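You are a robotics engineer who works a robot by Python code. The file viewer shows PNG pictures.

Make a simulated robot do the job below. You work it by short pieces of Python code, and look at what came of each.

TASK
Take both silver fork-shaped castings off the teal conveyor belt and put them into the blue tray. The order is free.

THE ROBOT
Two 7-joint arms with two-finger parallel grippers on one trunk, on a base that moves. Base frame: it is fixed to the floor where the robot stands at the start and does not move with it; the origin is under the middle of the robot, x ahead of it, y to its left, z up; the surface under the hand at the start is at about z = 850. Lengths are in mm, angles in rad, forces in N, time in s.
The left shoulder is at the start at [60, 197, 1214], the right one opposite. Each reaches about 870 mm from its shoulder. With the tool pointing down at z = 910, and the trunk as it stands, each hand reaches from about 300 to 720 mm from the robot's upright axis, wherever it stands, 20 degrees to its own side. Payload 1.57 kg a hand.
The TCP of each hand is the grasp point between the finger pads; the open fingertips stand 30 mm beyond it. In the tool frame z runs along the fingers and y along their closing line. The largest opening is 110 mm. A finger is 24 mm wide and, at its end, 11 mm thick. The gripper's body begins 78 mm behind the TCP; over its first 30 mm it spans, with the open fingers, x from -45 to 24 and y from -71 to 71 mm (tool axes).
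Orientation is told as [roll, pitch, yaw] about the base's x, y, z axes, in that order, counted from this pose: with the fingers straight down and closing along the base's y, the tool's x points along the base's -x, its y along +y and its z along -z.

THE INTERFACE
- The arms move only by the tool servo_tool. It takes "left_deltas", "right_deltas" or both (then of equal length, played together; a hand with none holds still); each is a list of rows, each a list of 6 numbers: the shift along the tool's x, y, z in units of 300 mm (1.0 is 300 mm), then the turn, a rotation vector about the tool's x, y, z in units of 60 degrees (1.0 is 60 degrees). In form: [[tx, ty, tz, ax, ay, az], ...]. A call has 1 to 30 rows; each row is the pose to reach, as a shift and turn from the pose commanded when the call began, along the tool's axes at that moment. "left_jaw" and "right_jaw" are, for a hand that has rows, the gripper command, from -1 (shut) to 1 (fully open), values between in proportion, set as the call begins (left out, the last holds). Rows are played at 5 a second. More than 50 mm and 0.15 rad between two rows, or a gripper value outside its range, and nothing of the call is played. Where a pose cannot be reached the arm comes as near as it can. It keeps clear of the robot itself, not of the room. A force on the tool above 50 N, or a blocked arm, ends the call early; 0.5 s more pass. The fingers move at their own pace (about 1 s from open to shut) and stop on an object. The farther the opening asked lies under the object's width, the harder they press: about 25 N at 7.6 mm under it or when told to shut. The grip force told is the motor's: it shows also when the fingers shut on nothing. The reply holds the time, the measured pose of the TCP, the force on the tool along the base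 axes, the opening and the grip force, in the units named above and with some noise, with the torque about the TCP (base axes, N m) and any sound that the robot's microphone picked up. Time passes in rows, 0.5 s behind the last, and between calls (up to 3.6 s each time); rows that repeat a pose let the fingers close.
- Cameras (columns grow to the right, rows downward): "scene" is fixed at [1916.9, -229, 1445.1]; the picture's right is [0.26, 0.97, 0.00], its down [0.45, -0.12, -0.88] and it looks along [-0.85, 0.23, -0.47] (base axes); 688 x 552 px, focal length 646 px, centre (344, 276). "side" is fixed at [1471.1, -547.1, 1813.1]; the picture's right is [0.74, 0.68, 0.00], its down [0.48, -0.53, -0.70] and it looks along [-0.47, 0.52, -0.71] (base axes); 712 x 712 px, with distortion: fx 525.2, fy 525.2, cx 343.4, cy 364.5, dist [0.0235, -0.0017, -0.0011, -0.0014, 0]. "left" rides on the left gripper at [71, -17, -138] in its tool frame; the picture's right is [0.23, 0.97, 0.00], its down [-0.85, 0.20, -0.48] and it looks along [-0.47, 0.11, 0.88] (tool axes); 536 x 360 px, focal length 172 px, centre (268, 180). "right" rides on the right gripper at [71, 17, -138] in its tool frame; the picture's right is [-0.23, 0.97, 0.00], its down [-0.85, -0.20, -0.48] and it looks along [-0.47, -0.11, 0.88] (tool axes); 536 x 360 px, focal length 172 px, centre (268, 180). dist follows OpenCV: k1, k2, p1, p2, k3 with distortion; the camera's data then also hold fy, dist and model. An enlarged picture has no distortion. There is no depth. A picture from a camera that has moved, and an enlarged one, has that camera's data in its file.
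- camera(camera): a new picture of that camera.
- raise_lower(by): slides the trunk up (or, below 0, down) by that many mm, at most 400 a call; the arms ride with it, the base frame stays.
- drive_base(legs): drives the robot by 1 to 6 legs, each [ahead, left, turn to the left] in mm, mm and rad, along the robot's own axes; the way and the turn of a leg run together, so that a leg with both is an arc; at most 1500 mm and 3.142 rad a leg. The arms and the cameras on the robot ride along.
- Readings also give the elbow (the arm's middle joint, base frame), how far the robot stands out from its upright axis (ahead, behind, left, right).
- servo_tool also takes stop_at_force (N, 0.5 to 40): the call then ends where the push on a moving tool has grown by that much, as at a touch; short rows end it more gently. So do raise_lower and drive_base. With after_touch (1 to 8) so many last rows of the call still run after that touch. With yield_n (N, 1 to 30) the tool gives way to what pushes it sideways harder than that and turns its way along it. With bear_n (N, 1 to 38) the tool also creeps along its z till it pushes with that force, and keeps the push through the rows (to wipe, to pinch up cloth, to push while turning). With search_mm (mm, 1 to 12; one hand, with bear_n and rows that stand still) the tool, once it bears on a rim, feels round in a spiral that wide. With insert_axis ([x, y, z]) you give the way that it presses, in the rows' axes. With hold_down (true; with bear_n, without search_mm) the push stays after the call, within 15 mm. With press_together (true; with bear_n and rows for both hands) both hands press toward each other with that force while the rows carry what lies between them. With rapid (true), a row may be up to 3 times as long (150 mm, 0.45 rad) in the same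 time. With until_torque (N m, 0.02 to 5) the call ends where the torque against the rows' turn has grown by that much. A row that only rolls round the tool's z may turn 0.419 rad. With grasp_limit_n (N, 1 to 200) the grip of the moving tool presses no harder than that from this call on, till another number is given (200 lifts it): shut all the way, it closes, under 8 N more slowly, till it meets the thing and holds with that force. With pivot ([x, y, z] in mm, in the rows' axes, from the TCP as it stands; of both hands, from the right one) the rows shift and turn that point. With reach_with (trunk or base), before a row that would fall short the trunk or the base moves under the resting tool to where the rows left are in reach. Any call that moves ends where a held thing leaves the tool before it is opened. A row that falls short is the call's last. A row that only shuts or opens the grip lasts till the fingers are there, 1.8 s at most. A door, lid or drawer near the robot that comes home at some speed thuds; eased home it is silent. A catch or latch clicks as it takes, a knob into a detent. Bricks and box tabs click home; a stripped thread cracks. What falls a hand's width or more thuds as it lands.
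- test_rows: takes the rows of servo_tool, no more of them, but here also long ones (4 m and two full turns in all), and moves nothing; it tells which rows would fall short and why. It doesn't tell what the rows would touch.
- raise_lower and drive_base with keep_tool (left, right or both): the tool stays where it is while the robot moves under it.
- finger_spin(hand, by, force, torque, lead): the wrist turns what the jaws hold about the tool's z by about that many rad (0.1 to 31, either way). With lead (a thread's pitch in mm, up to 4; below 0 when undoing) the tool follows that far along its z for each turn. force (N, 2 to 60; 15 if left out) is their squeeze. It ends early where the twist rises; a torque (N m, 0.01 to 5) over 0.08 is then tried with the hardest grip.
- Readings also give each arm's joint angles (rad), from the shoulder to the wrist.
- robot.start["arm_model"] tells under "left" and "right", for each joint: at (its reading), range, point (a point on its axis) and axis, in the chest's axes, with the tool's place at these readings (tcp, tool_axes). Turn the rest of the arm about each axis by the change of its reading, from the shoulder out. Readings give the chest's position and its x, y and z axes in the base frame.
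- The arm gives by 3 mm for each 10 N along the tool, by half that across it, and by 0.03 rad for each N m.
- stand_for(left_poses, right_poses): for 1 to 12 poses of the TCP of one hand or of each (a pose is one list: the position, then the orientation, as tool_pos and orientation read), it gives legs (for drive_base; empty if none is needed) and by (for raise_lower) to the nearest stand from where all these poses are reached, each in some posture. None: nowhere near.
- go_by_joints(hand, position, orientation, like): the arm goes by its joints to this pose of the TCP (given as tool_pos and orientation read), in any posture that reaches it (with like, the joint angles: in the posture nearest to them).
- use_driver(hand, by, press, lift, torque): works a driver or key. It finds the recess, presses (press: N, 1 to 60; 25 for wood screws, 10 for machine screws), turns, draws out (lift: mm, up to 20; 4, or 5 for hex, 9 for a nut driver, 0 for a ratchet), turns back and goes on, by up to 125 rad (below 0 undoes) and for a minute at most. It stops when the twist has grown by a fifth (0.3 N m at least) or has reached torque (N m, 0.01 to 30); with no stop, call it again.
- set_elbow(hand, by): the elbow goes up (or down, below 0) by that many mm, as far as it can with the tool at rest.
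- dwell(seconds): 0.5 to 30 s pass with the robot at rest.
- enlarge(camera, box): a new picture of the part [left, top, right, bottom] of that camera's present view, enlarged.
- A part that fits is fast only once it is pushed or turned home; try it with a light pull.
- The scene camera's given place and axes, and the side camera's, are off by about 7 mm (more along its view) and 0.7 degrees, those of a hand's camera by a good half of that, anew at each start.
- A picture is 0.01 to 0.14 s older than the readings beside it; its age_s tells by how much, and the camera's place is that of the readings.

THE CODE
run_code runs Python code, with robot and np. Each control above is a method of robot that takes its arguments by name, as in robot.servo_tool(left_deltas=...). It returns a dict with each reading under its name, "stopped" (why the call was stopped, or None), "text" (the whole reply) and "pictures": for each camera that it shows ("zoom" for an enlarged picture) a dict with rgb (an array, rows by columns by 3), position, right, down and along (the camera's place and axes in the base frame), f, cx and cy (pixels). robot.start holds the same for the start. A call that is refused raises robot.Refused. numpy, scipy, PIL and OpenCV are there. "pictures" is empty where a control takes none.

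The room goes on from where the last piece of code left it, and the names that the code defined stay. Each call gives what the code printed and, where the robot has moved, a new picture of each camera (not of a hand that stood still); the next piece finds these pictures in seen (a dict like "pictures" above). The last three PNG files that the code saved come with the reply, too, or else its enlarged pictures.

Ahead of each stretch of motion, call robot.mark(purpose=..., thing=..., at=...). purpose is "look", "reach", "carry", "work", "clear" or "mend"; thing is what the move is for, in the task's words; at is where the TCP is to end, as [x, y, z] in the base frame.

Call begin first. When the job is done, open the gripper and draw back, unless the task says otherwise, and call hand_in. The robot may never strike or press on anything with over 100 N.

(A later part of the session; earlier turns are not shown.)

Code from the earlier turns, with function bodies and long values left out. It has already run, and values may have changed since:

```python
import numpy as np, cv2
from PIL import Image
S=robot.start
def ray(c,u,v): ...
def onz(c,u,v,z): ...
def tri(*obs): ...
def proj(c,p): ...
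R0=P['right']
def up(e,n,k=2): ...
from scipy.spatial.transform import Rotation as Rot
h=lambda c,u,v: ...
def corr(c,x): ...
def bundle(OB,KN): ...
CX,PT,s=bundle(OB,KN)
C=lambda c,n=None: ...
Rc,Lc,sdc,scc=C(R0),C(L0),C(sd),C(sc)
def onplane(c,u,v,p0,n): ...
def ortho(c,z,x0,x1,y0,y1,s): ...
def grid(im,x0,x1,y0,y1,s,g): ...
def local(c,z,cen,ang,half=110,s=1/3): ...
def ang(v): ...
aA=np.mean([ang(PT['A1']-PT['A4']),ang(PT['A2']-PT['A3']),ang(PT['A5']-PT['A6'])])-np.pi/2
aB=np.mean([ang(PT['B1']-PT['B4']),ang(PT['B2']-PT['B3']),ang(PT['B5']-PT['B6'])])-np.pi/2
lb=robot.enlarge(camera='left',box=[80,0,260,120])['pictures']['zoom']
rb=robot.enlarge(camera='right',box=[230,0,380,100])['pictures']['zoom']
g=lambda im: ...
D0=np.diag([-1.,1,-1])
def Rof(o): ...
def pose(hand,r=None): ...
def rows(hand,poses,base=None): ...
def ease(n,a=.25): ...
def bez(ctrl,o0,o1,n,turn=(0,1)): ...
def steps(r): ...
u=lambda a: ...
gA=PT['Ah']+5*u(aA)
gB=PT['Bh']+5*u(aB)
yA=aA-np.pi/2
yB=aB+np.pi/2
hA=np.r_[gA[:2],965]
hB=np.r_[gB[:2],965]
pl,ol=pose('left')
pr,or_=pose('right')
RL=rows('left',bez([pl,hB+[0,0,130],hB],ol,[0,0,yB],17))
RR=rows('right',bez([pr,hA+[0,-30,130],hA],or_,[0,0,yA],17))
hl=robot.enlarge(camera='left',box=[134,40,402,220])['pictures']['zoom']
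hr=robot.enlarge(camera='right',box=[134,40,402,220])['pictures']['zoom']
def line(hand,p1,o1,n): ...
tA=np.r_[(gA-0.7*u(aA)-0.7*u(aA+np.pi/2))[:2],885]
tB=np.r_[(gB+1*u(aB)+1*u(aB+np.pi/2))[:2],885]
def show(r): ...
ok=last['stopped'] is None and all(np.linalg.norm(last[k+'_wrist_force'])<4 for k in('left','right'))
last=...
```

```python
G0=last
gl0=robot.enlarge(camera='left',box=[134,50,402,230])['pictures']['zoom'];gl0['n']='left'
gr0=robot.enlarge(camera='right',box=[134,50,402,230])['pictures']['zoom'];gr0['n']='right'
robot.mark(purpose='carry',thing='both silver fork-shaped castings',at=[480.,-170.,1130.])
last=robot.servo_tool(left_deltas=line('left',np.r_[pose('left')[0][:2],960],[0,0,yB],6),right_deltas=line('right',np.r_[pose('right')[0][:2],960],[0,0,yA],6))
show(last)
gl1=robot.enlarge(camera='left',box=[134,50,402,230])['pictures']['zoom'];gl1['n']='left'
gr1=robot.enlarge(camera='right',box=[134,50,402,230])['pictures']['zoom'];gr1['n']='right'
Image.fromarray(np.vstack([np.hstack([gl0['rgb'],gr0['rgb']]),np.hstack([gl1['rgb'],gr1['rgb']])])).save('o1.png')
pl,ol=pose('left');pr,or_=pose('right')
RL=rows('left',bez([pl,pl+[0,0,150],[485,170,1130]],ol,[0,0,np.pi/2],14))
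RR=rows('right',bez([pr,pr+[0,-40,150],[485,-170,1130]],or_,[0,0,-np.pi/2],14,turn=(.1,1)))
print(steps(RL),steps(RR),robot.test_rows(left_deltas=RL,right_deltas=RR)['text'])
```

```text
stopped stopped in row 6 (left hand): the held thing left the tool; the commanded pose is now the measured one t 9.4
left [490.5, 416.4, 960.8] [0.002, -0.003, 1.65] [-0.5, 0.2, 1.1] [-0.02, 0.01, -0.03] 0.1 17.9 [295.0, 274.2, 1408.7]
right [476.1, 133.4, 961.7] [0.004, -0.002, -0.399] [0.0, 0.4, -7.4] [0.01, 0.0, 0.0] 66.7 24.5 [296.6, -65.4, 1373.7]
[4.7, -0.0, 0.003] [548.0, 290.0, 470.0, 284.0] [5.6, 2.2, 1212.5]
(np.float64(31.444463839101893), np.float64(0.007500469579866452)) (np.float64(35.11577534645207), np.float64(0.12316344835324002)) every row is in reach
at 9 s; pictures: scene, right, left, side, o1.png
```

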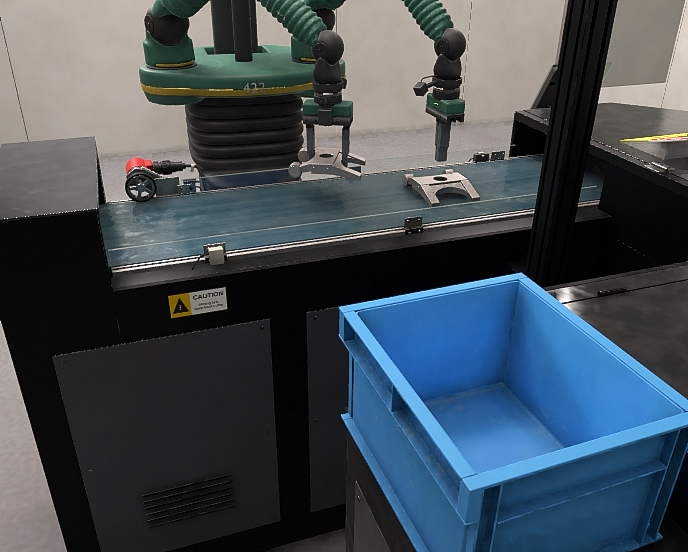

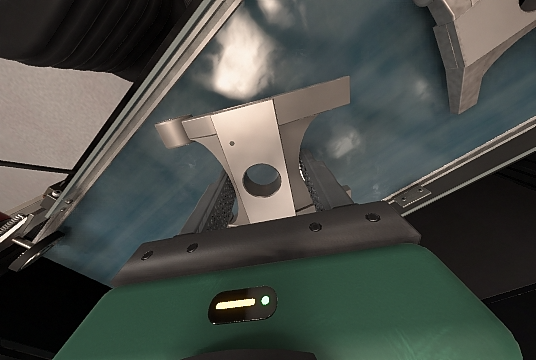

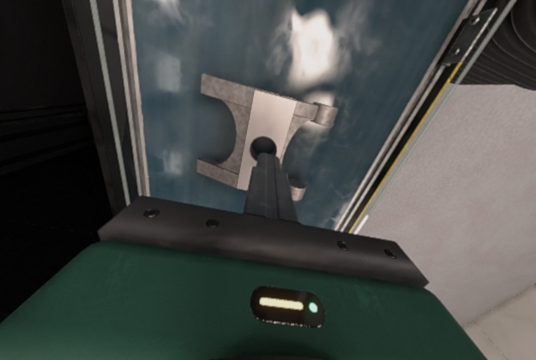

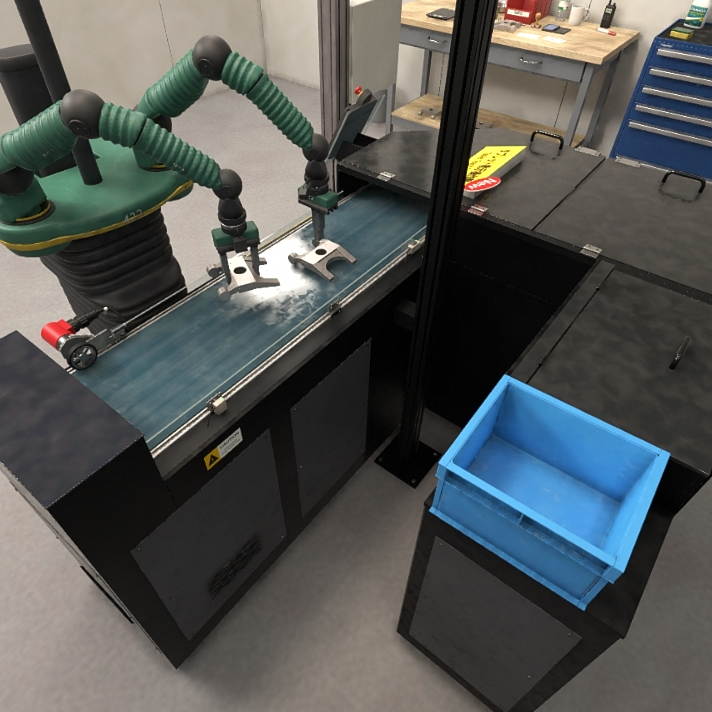

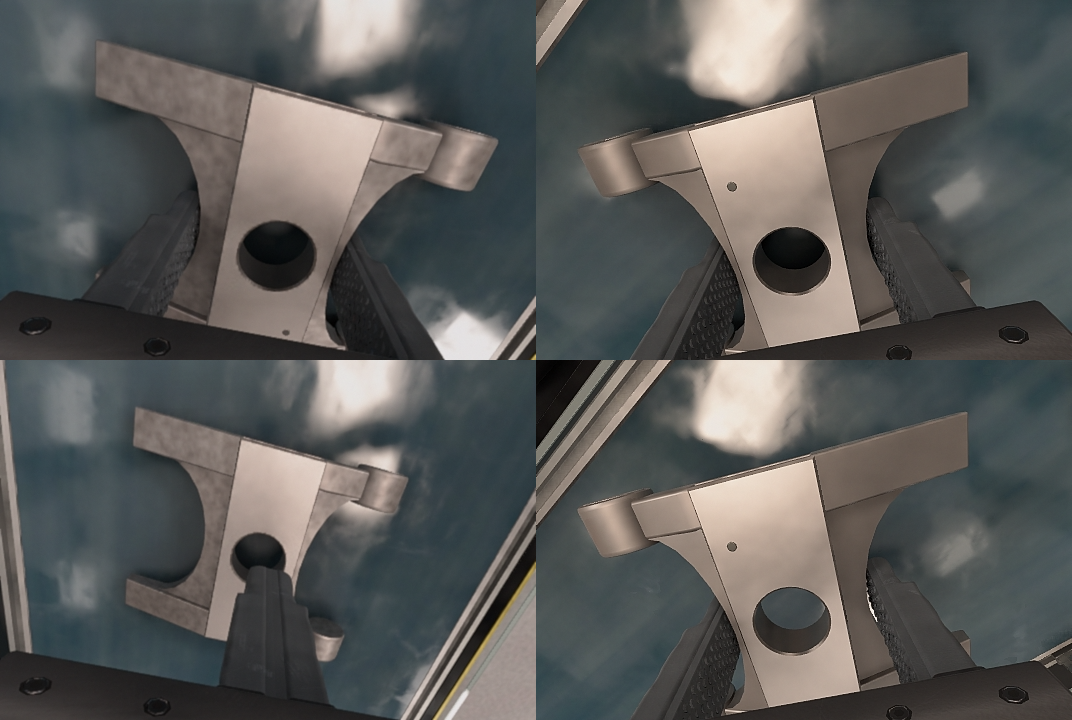

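```python
print(last['text'])
def enl(cam,box):
    e=robot.enlarge(camera=cam,box=box)['pictures']['zoom'];e['n']=cam;return e
cB2=enl('scene',[385,130,500,222]);cA2=enl('scene',[270,110,385,202]);sB2=enl('side',[262,200,382,320]);sA2=enl('side',[185,215,305,335])
Image.fromarray(np.vstack([np.hstack([local(C(gl1),884,PT['Bh'],aB),local(C(sB2),884,PT['Bh'],aB)]),np.hstack([local(C(gl0),884,PT['Bh'],aB),local(C(gr0),884,PT['Ah'],aA)])])).save('o1.png')
up(cA2,'o2.png')
Image.fromarray(np.hstack([sA2['rgb'],sB2['rgb']])).save('o3.png')
```

```text
time_s: 9.4
left_tool_pos: [490.5, 416.4, 960.8]
left_orientation: [0.002, -0.003, 1.65]
left_wrist_force: [-0.5, 0.2, 1.1]
left_wrist_torque: [-0.02, 0.01, -0.03]
left_gripper_width: 0.1
left_grip_force: 17.9
left_joint angles: [0.274, 0.794, -0.271, 1.625, 0.276, 0.757, 0.981]
left_elbow: [295.0, 274.2, 1408.7]
right_tool_pos: [476.1, 133.4, 961.7]
right_orientation: [0.004, -0.002, -0.399]
right_wrist_force: [0.0, 0.4, -7.4]
right_wrist_torque: [0.01, 0.0, 0.0]
right_gripper_width: 66.7
right_grip_force: 24.5
right_joint angles: [-0.452, 0.932, 0.351, 1.368, -0.361, 0.897, 1.297]
right_elbow: [296.6, -65.4, 1373.7]
left joints allow a turn about the tool's z of: [4.887, -2.443]
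right joints allow a turn about the tool's z of: [0.175, -4.712]
trunk travel left (down, up): [-709.0, 281.0]
robot x, y, heading: [4.7, -0.0, 0.003]
stands out: [548.0, 290.0, 470.0, 284.0]
chest position: [5.6, 2.2, 1212.5]
chest axes: [[1.0, 0.0, -0.0033], [0.0, 1.0, -0.0021], [0.0033, 0.0021, 1.0]]
stopped in row 6 (left hand): the held thing left the tool; the commanded pose is now the measured one
at 9 s; pictures: o1.png, o2.png, o3.png
```

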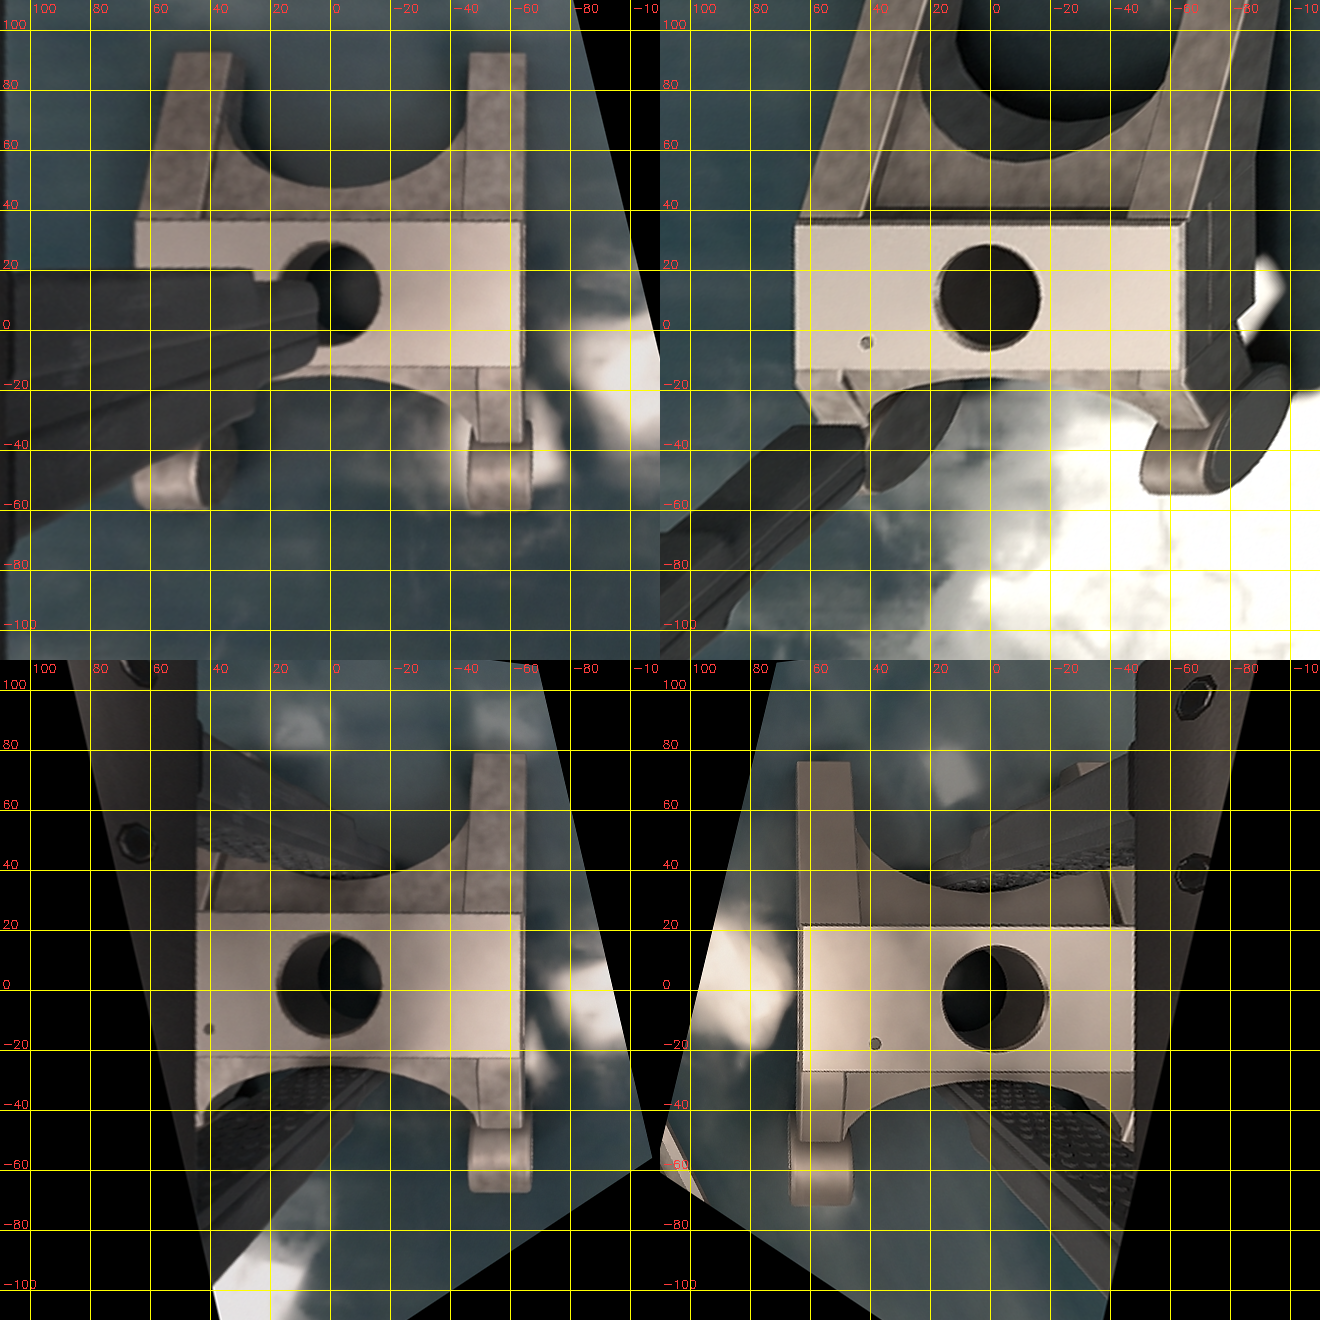

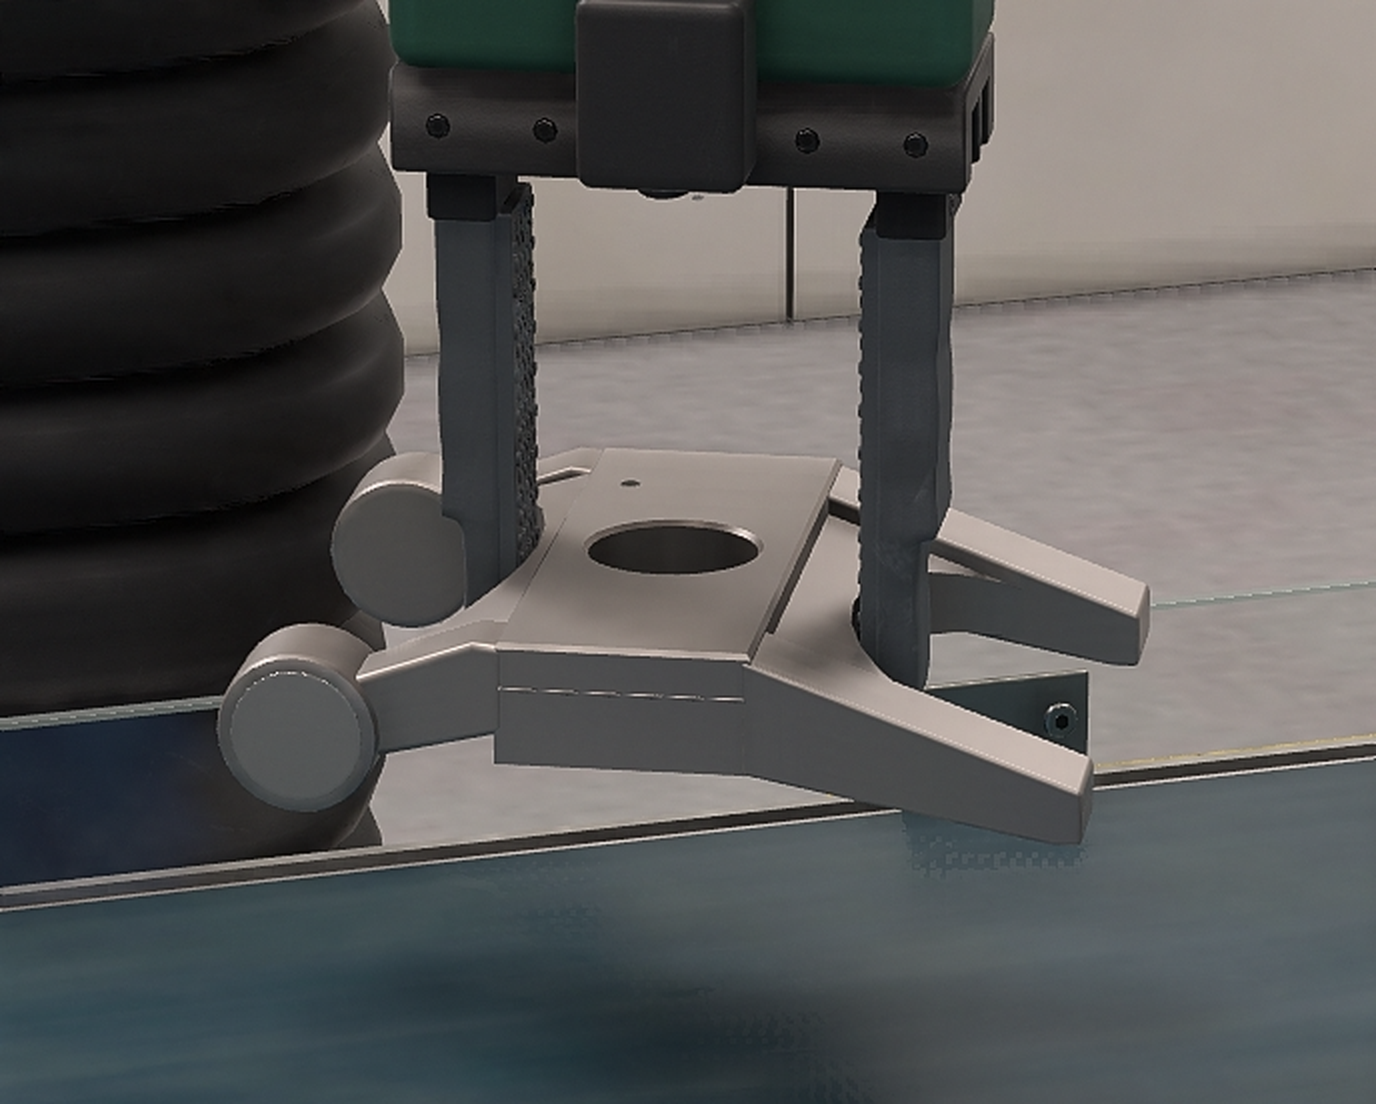

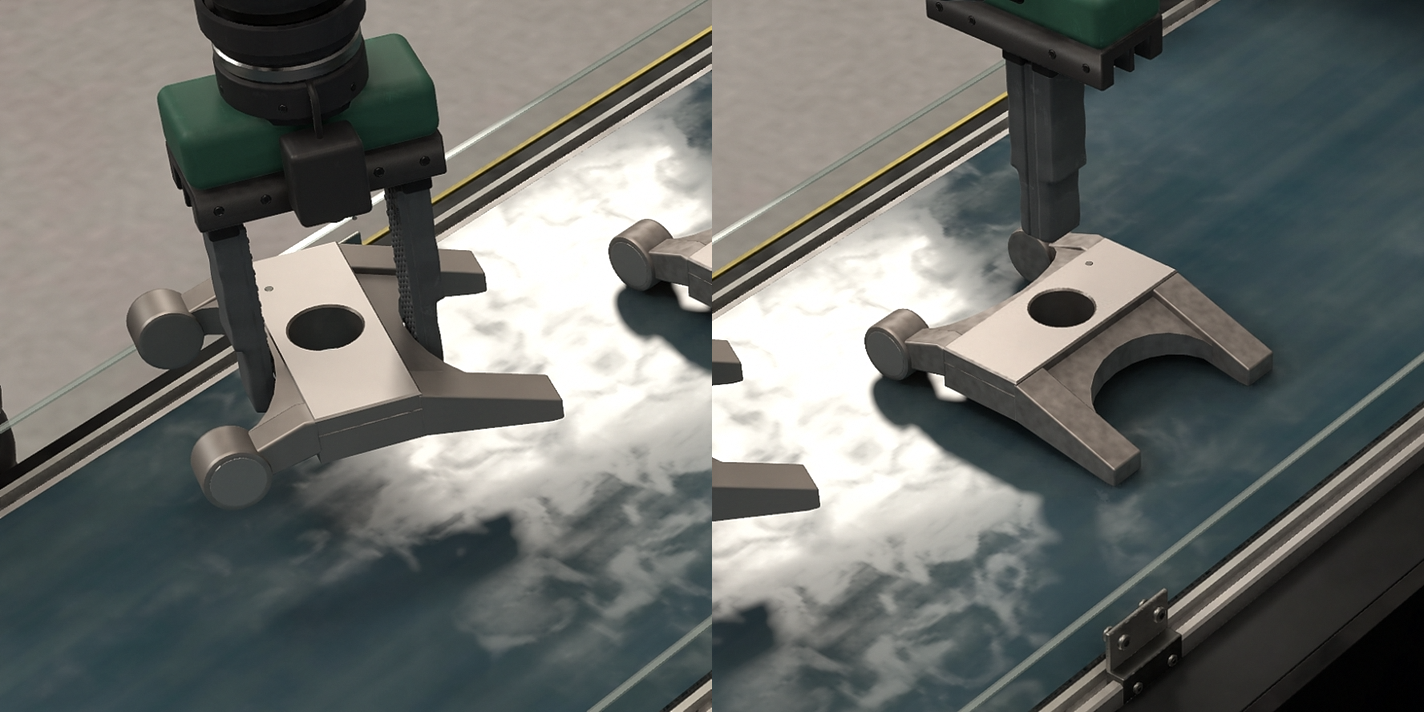

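```python
tB=np.r_[(PT['Bh']+16.2*u(aB)+0.6*u(aB+np.pi/2))[:2],881.5]
robot.mark(purpose='mend',thing='silver fork-shaped casting',at=[float(x) for x in tB])
last=robot.servo_tool(left_deltas=line('left',tB,[0,0,yB],11),left_jaw=0.68)
show(last)
if last['stopped'] is None and np.linalg.norm(last['left_wrist_force'])<6:
    last=robot.servo_tool(left_deltas=[[0.]*6]*4,left_jaw=-1)
    show(last)
    gl2=enl('left',[134,50,402,230])
    last=robot.servo_tool(left_deltas=[[0,0,-float(d)/300,0,0,0] for d in 12*ease(6)])
    show(last)
    gl3=enl('left',[134,50,402,230]);sB3=enl('side',[262,200,382,320])
    Image.fromarray(np.hstack([np.vstack([gl2['rgb'],gl3['rgb']])[:712],sB3['rgb']])).save('o1.png')
```

```text
stopped None t 11.9
left [498.1, 417.7, 881.5] [-0.001, 0.004, 1.639] [-0.8, 0.0, -0.4] [-0.03, 0.02, 0.0] 92.0 0.0 [324.4, 290.5, 1355.8]
right [476.4, 133.3, 961.5] [0.004, -0.002, -0.399] [-0.1, 0.7, -8.1] [0.06, -0.03, 0.01] 66.7 25.1 [296.6, -65.4, 1373.7]
[4.7, -0.0, 0.003] [561.0, 290.0, 473.0, 284.0] [6.0, 2.3, 1212.5]
stopped None t 13.2
left [497.9, 417.8, 881.3] [0.0, 0.0, 1.638] [-1.1, -0.3, 0.1] [0.23, -0.55, 0.06] 66.9 24.8 [322.6, 289.2, 1354.1]
right [476.3, 133.3, 961.6] [0.004, -0.002, -0.399] [0.2, -0.2, -8.3] [0.03, -0.03, -0.01] 66.7 25.0 [296.3, -70.8, 1371.5]
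[4.7, -0.0, 0.003] [556.0, 290.0, 472.0, 284.0] [6.0, 2.4, 1212.5]
stopped None t 15.2
left [498.2, 416.6, 894.5] [0.0, 0.0, 1.639] [0.1, -0.3, -7.9] [-0.01, -0.03, -0.02] 66.9 25.5 [319.5, 288.4, 1368.7]
right [477.4, 133.3, 960.5] [0.004, -0.002, -0.399] [0.2, -0.5, -7.3] [0.03, -0.04, 0.02] 66.7 24.7 [296.3, -70.8, 1371.5]
[4.7, -0.0, 0.003] [556.0, 290.0, 472.0, 283.0] [5.0, 3.1, 1213.5]
at 15 s; pictures: scene, left, side, o1.png
```

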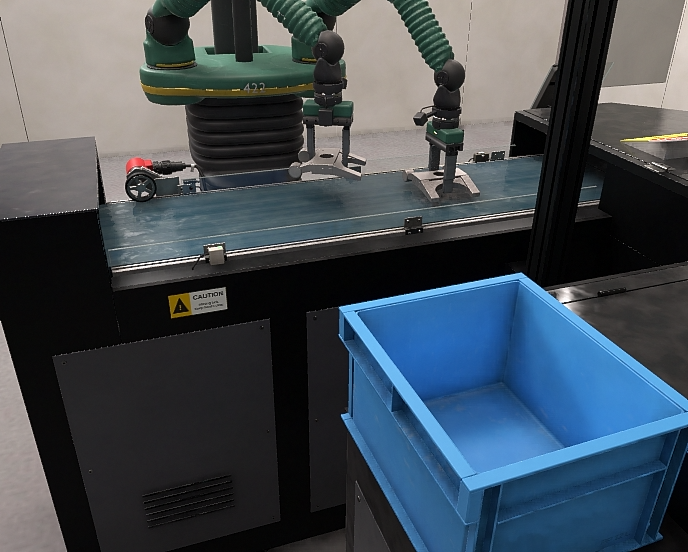

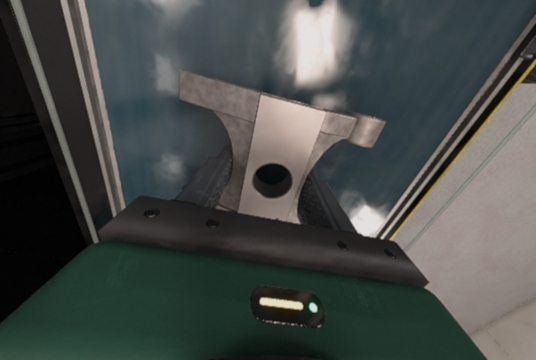

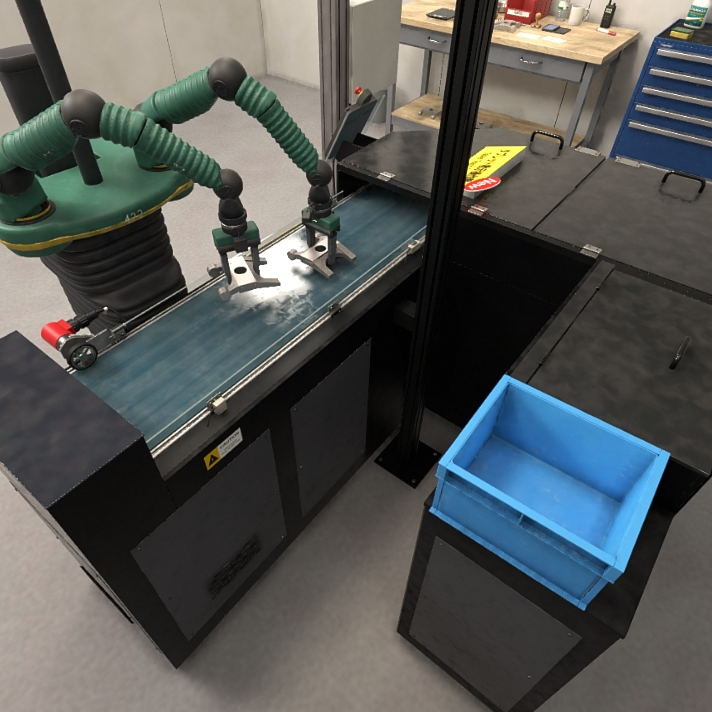

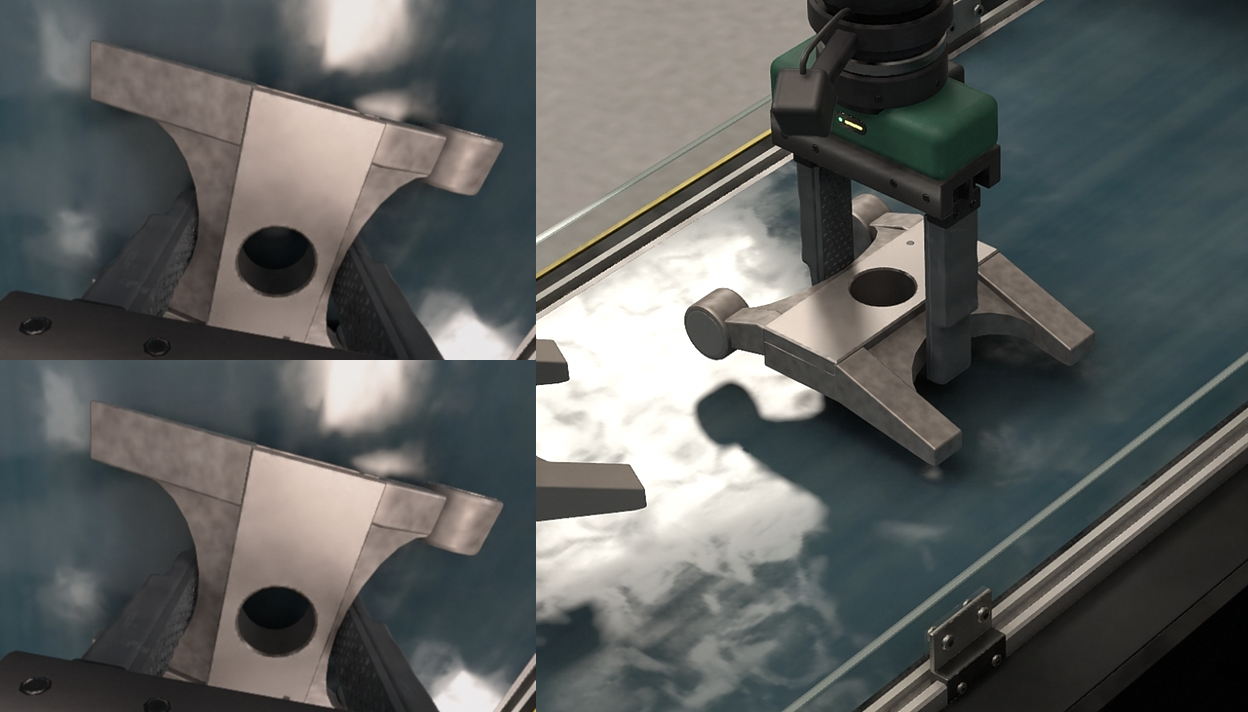

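```python
robot.mark(purpose='carry',thing='both silver fork-shaped castings',at=[485.,170.,1130.])
last=robot.servo_tool(left_deltas=[[0,0,-float(d)/300,0,0,0] for d in 50*ease(4)])
show(last)
gl4=enl('left',[134,50,402,230]);gr4=enl('right',[134,50,402,230])
def track(a,b,pts):
    ga=cv2.cvtColor(a['rgb'],cv2.COLOR_RGB2GRAY);gb=cv2.cvtColor(b['rgb'],cv2.COLOR_RGB2GRAY)
    f=lambda g:cv2.GaussianBlur(np.sqrt(np.hypot(cv2.Sobel(g,cv2.CV_32F,1,0),cv2.Sobel(g,cv2.CV_32F,0,1))),(0,0),1)
    ga,gb=f(ga),f(gb);out=[]
    for x,y,w in pts:
        m=cv2.matchTemplate(gb[y-w-12:y+w+12,x-w-12:x+w+12],ga[y-w:y+w,x-w:x+w],cv2.TM_CCOEFF_NORMED)
        m=cv2.resize(m,None,fx=10,fy=10,interpolation=cv2.INTER_CUBIC);_,v,_,l=cv2.minMaxLoc(m)
        out.append((round((l[0]+.5)/10-12.5,1),round((l[1]+.5)/10-12.5,1),round(v,2)))
    return out
pL=[(277,261,45),(110,70,35),(470,160,35)];pR=[(256,260,45),(415,80,35),(75,165,35)]
print(track(gl2,gl3,pL),track(gl3,gl4,pL));print(track(gr0,gr1,pR),track(gr1,gr4,pR))
Image.fromarray(np.hstack([gl4['rgb'],gr4['rgb']])).save('o1.png')
```

```text
stopped None t 16.4
left [498.0, 417.7, 943.2] [0.002, 0.0, 1.639] [-0.1, 0.3, -7.8] [0.03, -0.07, 0.0] 66.9 25.1 [300.6, 276.5, 1394.1]
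right [477.3, 133.2, 960.5] [0.004, -0.002, -0.399] [0.3, 0.5, -7.5] [0.04, -0.02, 0.01] 66.7 24.5 [296.3, -70.8, 1371.5]
[4.7, -0.0, 0.003] [556.0, 290.0, 472.0, 284.0] [4.9, 3.1, 1213.4]
[(-0.1, 0.2, 0.99), (0.3, 0.2, 0.94), (0.2, 0.1, 0.99)] [(0.2, -0.2, 0.82), (0.2, 0.2, 0.88), (0.2, -0.1, 0.99)]
[(-0.2, -0.1, 0.98), (-0.4, 0.2, 0.95), (-0.3, -0.1, 0.89)] [(-0.1, 0.1, 1.0), (0.2, -0.2, 0.97), (-0.1, -0.1, 1.0)]
at 16 s; pictures: scene, left, side, o1.png
```

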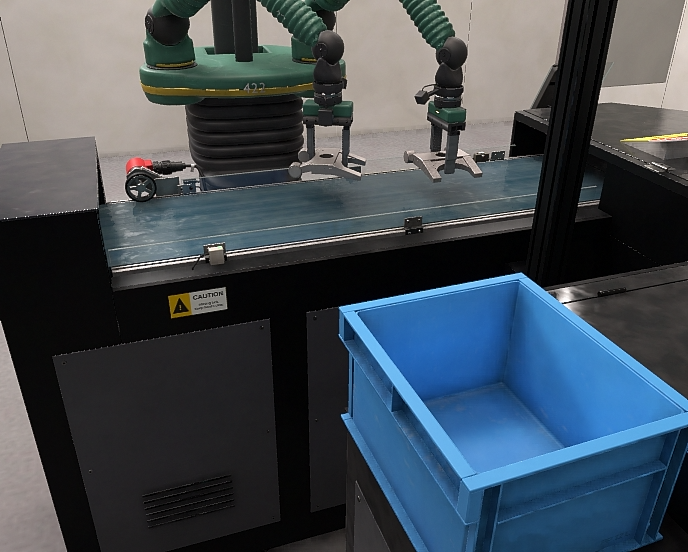

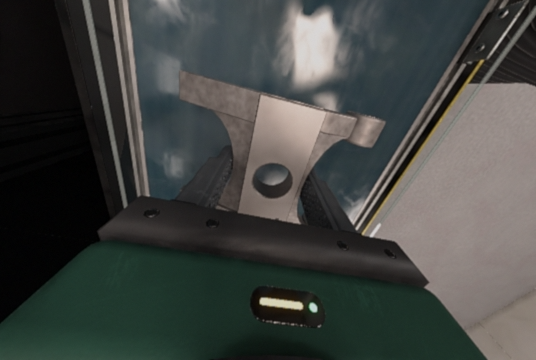

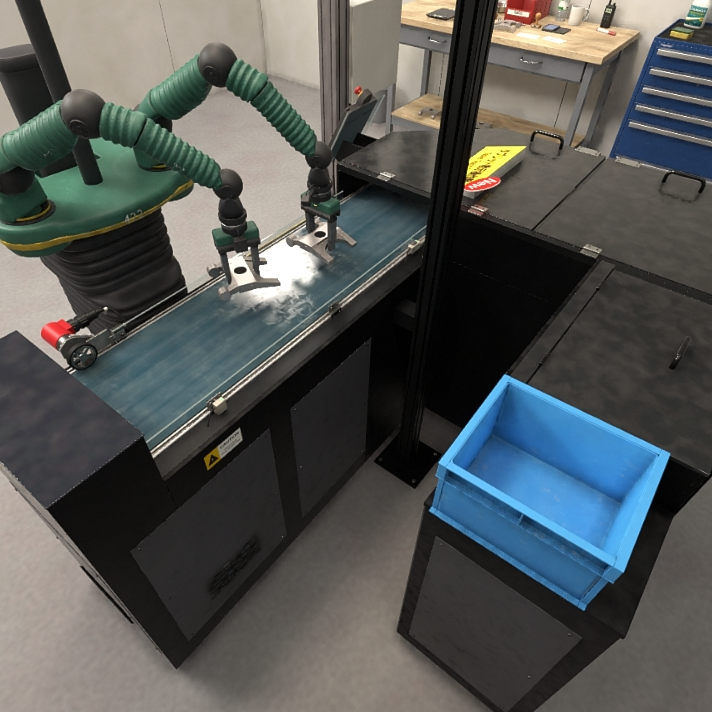

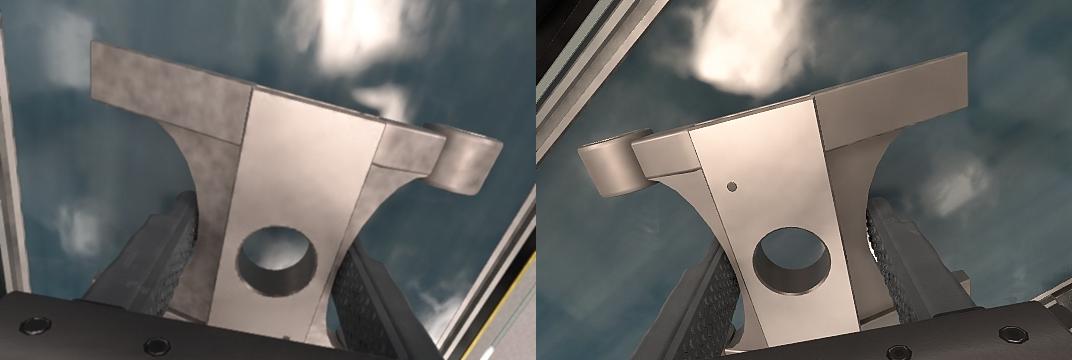

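```python
pl,ol=pose('left');pr,or_=pose('right')
RL=rows('left',bez([pl,pl+[0,-30,130],[490,170,1120]],ol,[0,0,np.pi/2],18))
RR=rows('right',bez([pr,pr+[0,-70,120],[490,-170,1120]],or_,[0,0,-np.pi/2],18,turn=(.08,1)))
t=robot.test_rows(left_deltas=RL,right_deltas=RR)['text'];print(steps(RL),steps(RR),t)
if 'every row' in t:
    last=robot.servo_tool(left_deltas=RL,right_deltas=RR);show(last)
def creep():
    a=enl('left',[134,50,402,230]);b=enl('right',[134,50,402,230])
    print('creep',track(gl3,a,pL),track(gr1,b,pR))
creep()
```

```text
(np.float64(23.730682012524028), np.float64(0.005033581287215947)) (np.float64(26.08951930217453), np.float64(0.09396212401510244)) every row is in reach
stopped None t 21.1
left [492.0, 169.6, 1120.5] [0.004, 0.002, 1.575] [-0.3, 0.3, -6.5] [0.0, -0.01, -0.04] 66.9 25.3 [200.9, 164.1, 1492.3]
right [487.3, -170.5, 1120.3] [0.0, -0.001, -1.57] [-0.7, 0.5, -7.3] [-0.01, -0.03, 0.05] 66.7 24.8 [200.1, -195.1, 1494.5]
[4.7, -0.0, 0.003] [547.0, 289.0, 280.0, 265.0] [3.9, -0.3, 1214.1]
creep [(0.2, -0.3, 0.92), (-0.7, 0.4, 0.53), (0.4, -0.6, 0.78)] [(0.1, 0.4, 0.86), (0.3, -0.2, 0.78), (-0.2, -0.6, 0.72)]
at 21 s; pictures: scene, right, left, side, 053_zoom.png, 054_zoom.png
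```

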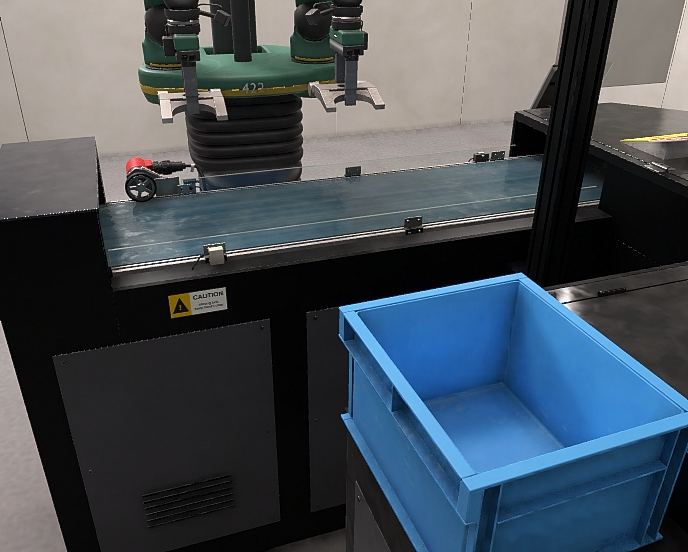

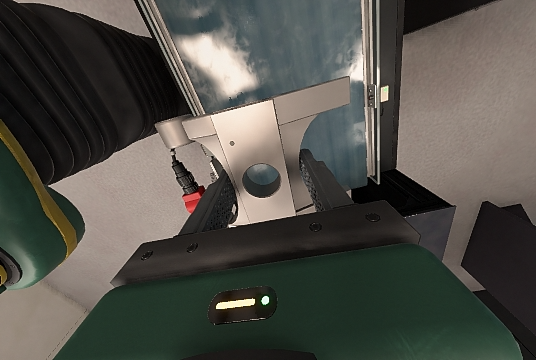

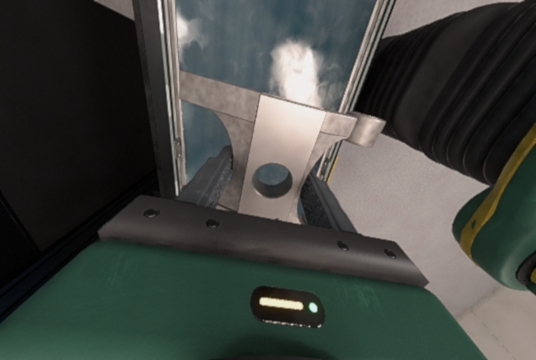

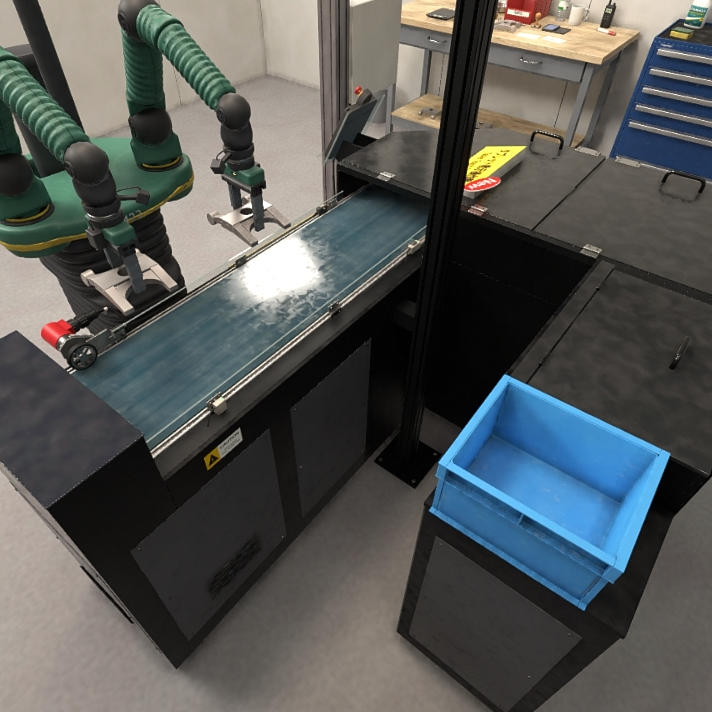

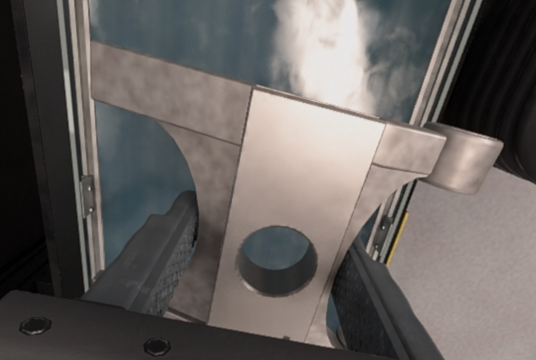

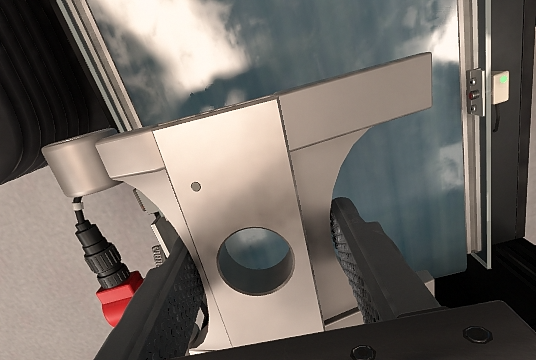

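```python
R1=dict(seen['right']);R1['n']='right'
e4=enl('right',[400,180,536,360]);e5=enl('right',[0,240,180,360])
for uv in [(485,202),(461,263),(536,219),(487,292),(404,34),(490,3),(30,289),(85,322),(45,358)]:
    print(uv,onz(C(R1),*uv,0).round(),onz(C(R1),*uv,500).round(),onz(C(R1),*uv,900).round())
Image.fromarray(g(np.vstack([e4['rgb'],e5['rgb']]))).resize((1072,1440),Image.LANCZOS).save('o2.png')
bx=(-1000,3000,-3000,1000,6)
Image.fromarray(np.vstack([np.hstack([grid(g(ortho(C(R1),0.,*bx)),*bx,500),grid(g(ortho(C(R0),0.,*bx)),*bx,500)]),np.hstack([grid(g(ortho(sdc,0.,*bx)),*bx,500),grid(g(ortho(scc,0.,*bx)),*bx,500)])])).save('o1.png')
```

```text
(485, 202) [ 2174. -1418.     0.] [1510. -894.  500.] [ 979. -474.  900.]
(461, 263) [ 2207. -2282.     0.] [ 1529. -1414.   500.] [ 988. -719.  900.]
(536, 219) [ 2710. -1745.     0.] [ 1832. -1090.   500.] [1130. -567.  900.]
(487, 292) [ 2691. -2978.     0.] [ 1821. -1833.   500.] [1125. -917.  900.]
(404, 34) [1317.  -18.    0.] [994. -51. 500.] [735. -77. 900.]
(490, 3) [1745.   13.    0.] [1252.  -32.  500.] [857. -68. 900.]
(30, 289) [-2961. -1598.     0.] [-1582. -1002.   500.] [-479. -525.  900.]
(85, 322) [-2901. -2494.     0.] [-1546. -1542.   500.] [-461. -780.  900.]
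(45, 358) [-4662. -3527.     0.] [-2606. -2163.   500.] [ -961. -1073.   900.]
at 21 s; pictures: o2.png, o1.png
```

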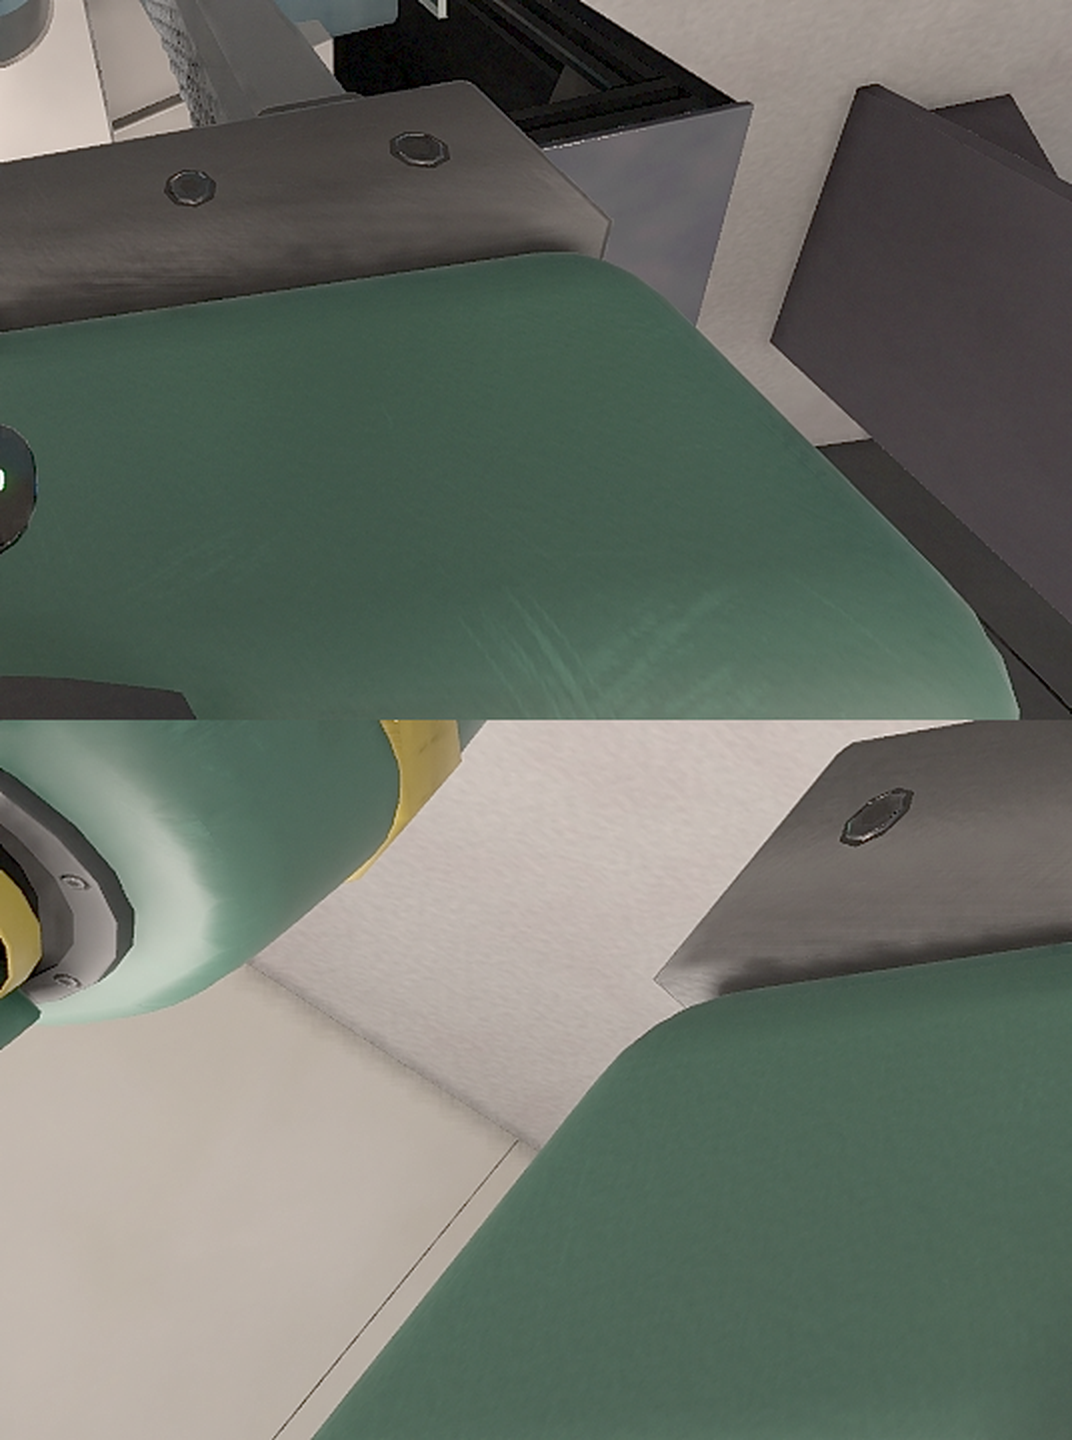

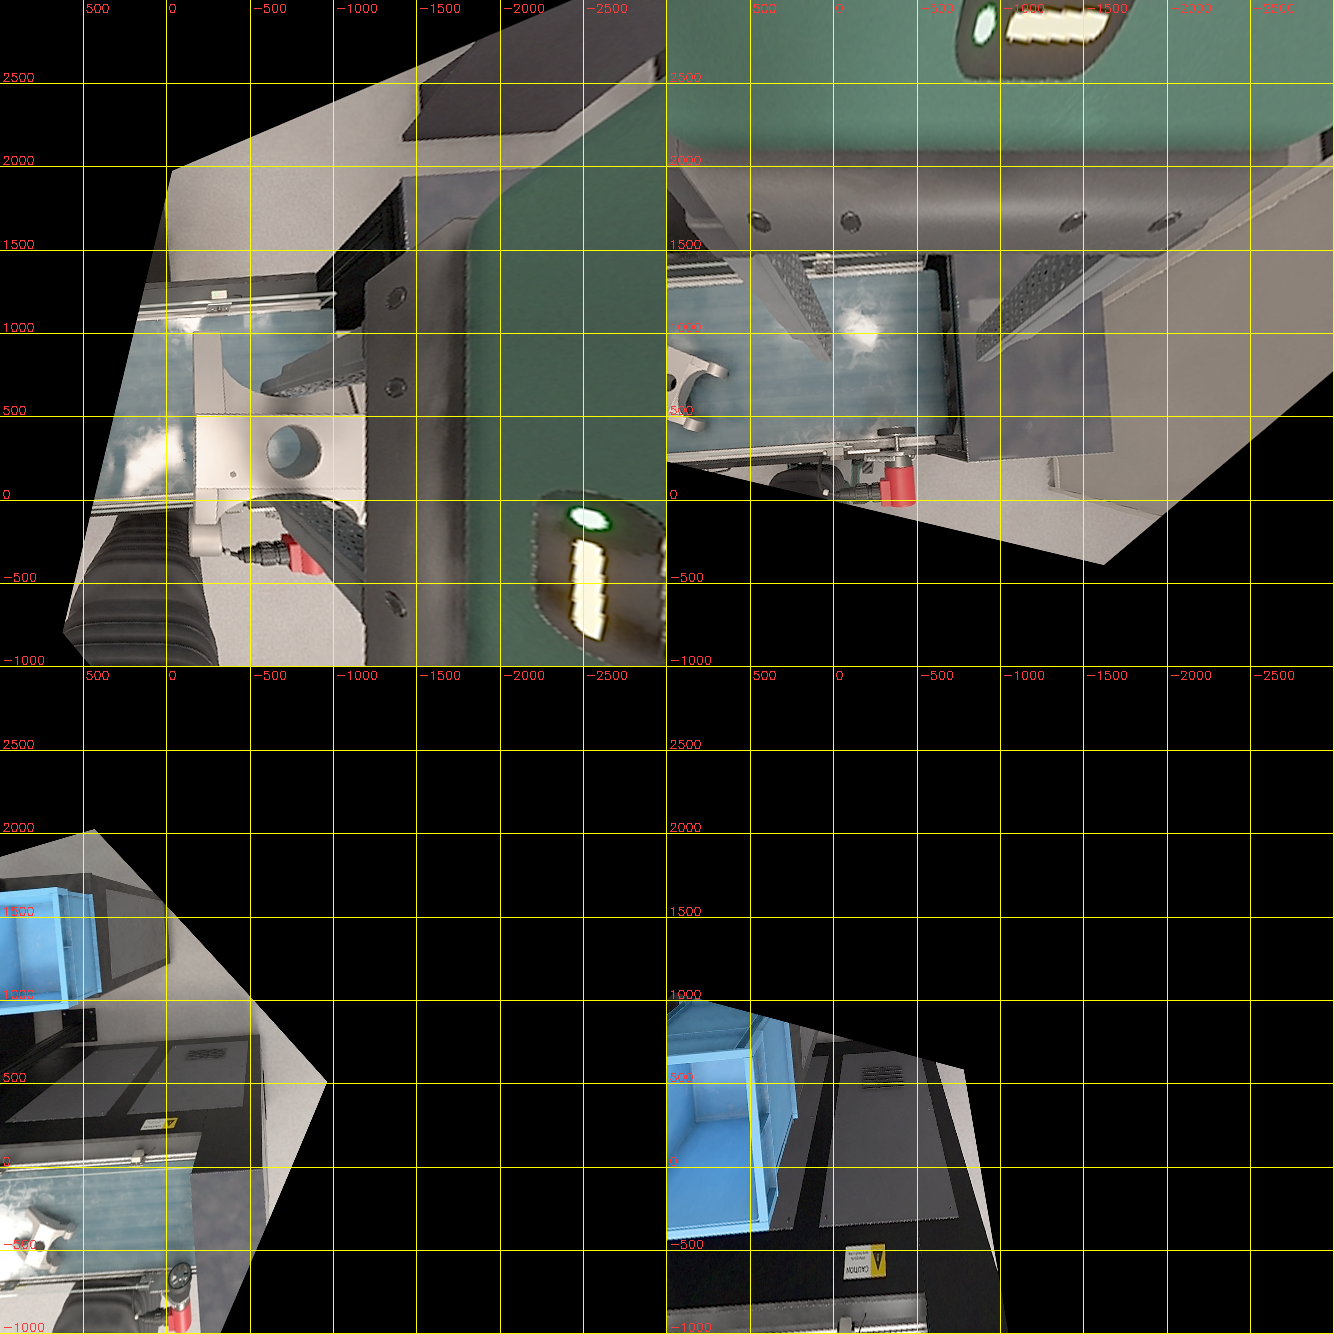

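```python
def arc(p,leg):
    a,l,t=leg
    V=np.eye(2) if abs(t)<1e-6 else np.array([[np.sin(t),-(1-np.cos(t))],[1-np.cos(t),np.sin(t)]])/t
    c,s_=np.cos(p[2]),np.sin(p[2]);d=np.array([[c,-s_],[s_,c]])@V@[a,l]
    return np.array([p[0]+d[0],p[1]+d[1],p[2]+t])
def legto(p,q):
    t=q[2]-p[2]
    V=np.eye(2) if abs(t)<1e-6 else np.array([[np.sin(t),-(1-np.cos(t))],[1-np.cos(t),np.sin(t)]])/t
    c,s_=np.cos(p[2]),np.sin(p[2]);v=np.linalg.solve(np.array([[c,-s_],[s_,c]])@V,np.array(q[:2])-p[:2])
    return [float(v[0]),float(v[1]),float(t)]
th=0.080
lane=lambda s_,n,t=0:np.array([s_*np.cos(th)-n*np.sin(th),s_*np.sin(th)+n*np.cos(th),th+t])
p=np.array(last['robot x, y, heading']);w1=lane(-60,-150);w2=lane(-60,-940)
legs=[legto(p,w1),legto(w1,w2)];print(legs,w2)
robot.mark(purpose='carry',thing='both silver fork-shaped castings',at=[1392.,100.,1120.])
last=robot.drive_base(legs=legs);show(last);creep()
```

```text
[[-58.89246566027711, -152.0408379780932, 0.077], [-6.738400683418399e-15, -790.0, 0.0]] [  15.312 -941.788    0.08 ]
stopped None t 26.9
left [487.2, -729.7, 1120.8] [-0.005, -0.002, 1.654] [-0.6, 0.0, -6.4] [-0.01, -0.05, -0.02] 66.9 24.8 [197.7, -757.5, 1493.3]
right [512.0, -1068.3, 1120.5] [-0.002, 0.0, -1.491] [0.0, -0.7, -6.5] [0.04, -0.05, 0.0] 66.7 24.2 [225.9, -1112.9, 1490.8]
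[13.2, -937.6, 0.077] [546.0, 317.0, 309.0, 303.0] [15.3, -936.5, 1213.7]
creep [(-0.2, 0.3, 0.9), (0.6, 0.4, 0.8), (0.3, -0.3, 0.68)] [(-0.1, -0.1, 0.93), (-0.2, 0.3, 0.93), (-0.3, -0.6, 0.76)]
at 27 s; pictures: scene, right, left, side, 059_zoom.png, 060_zoom.png
```

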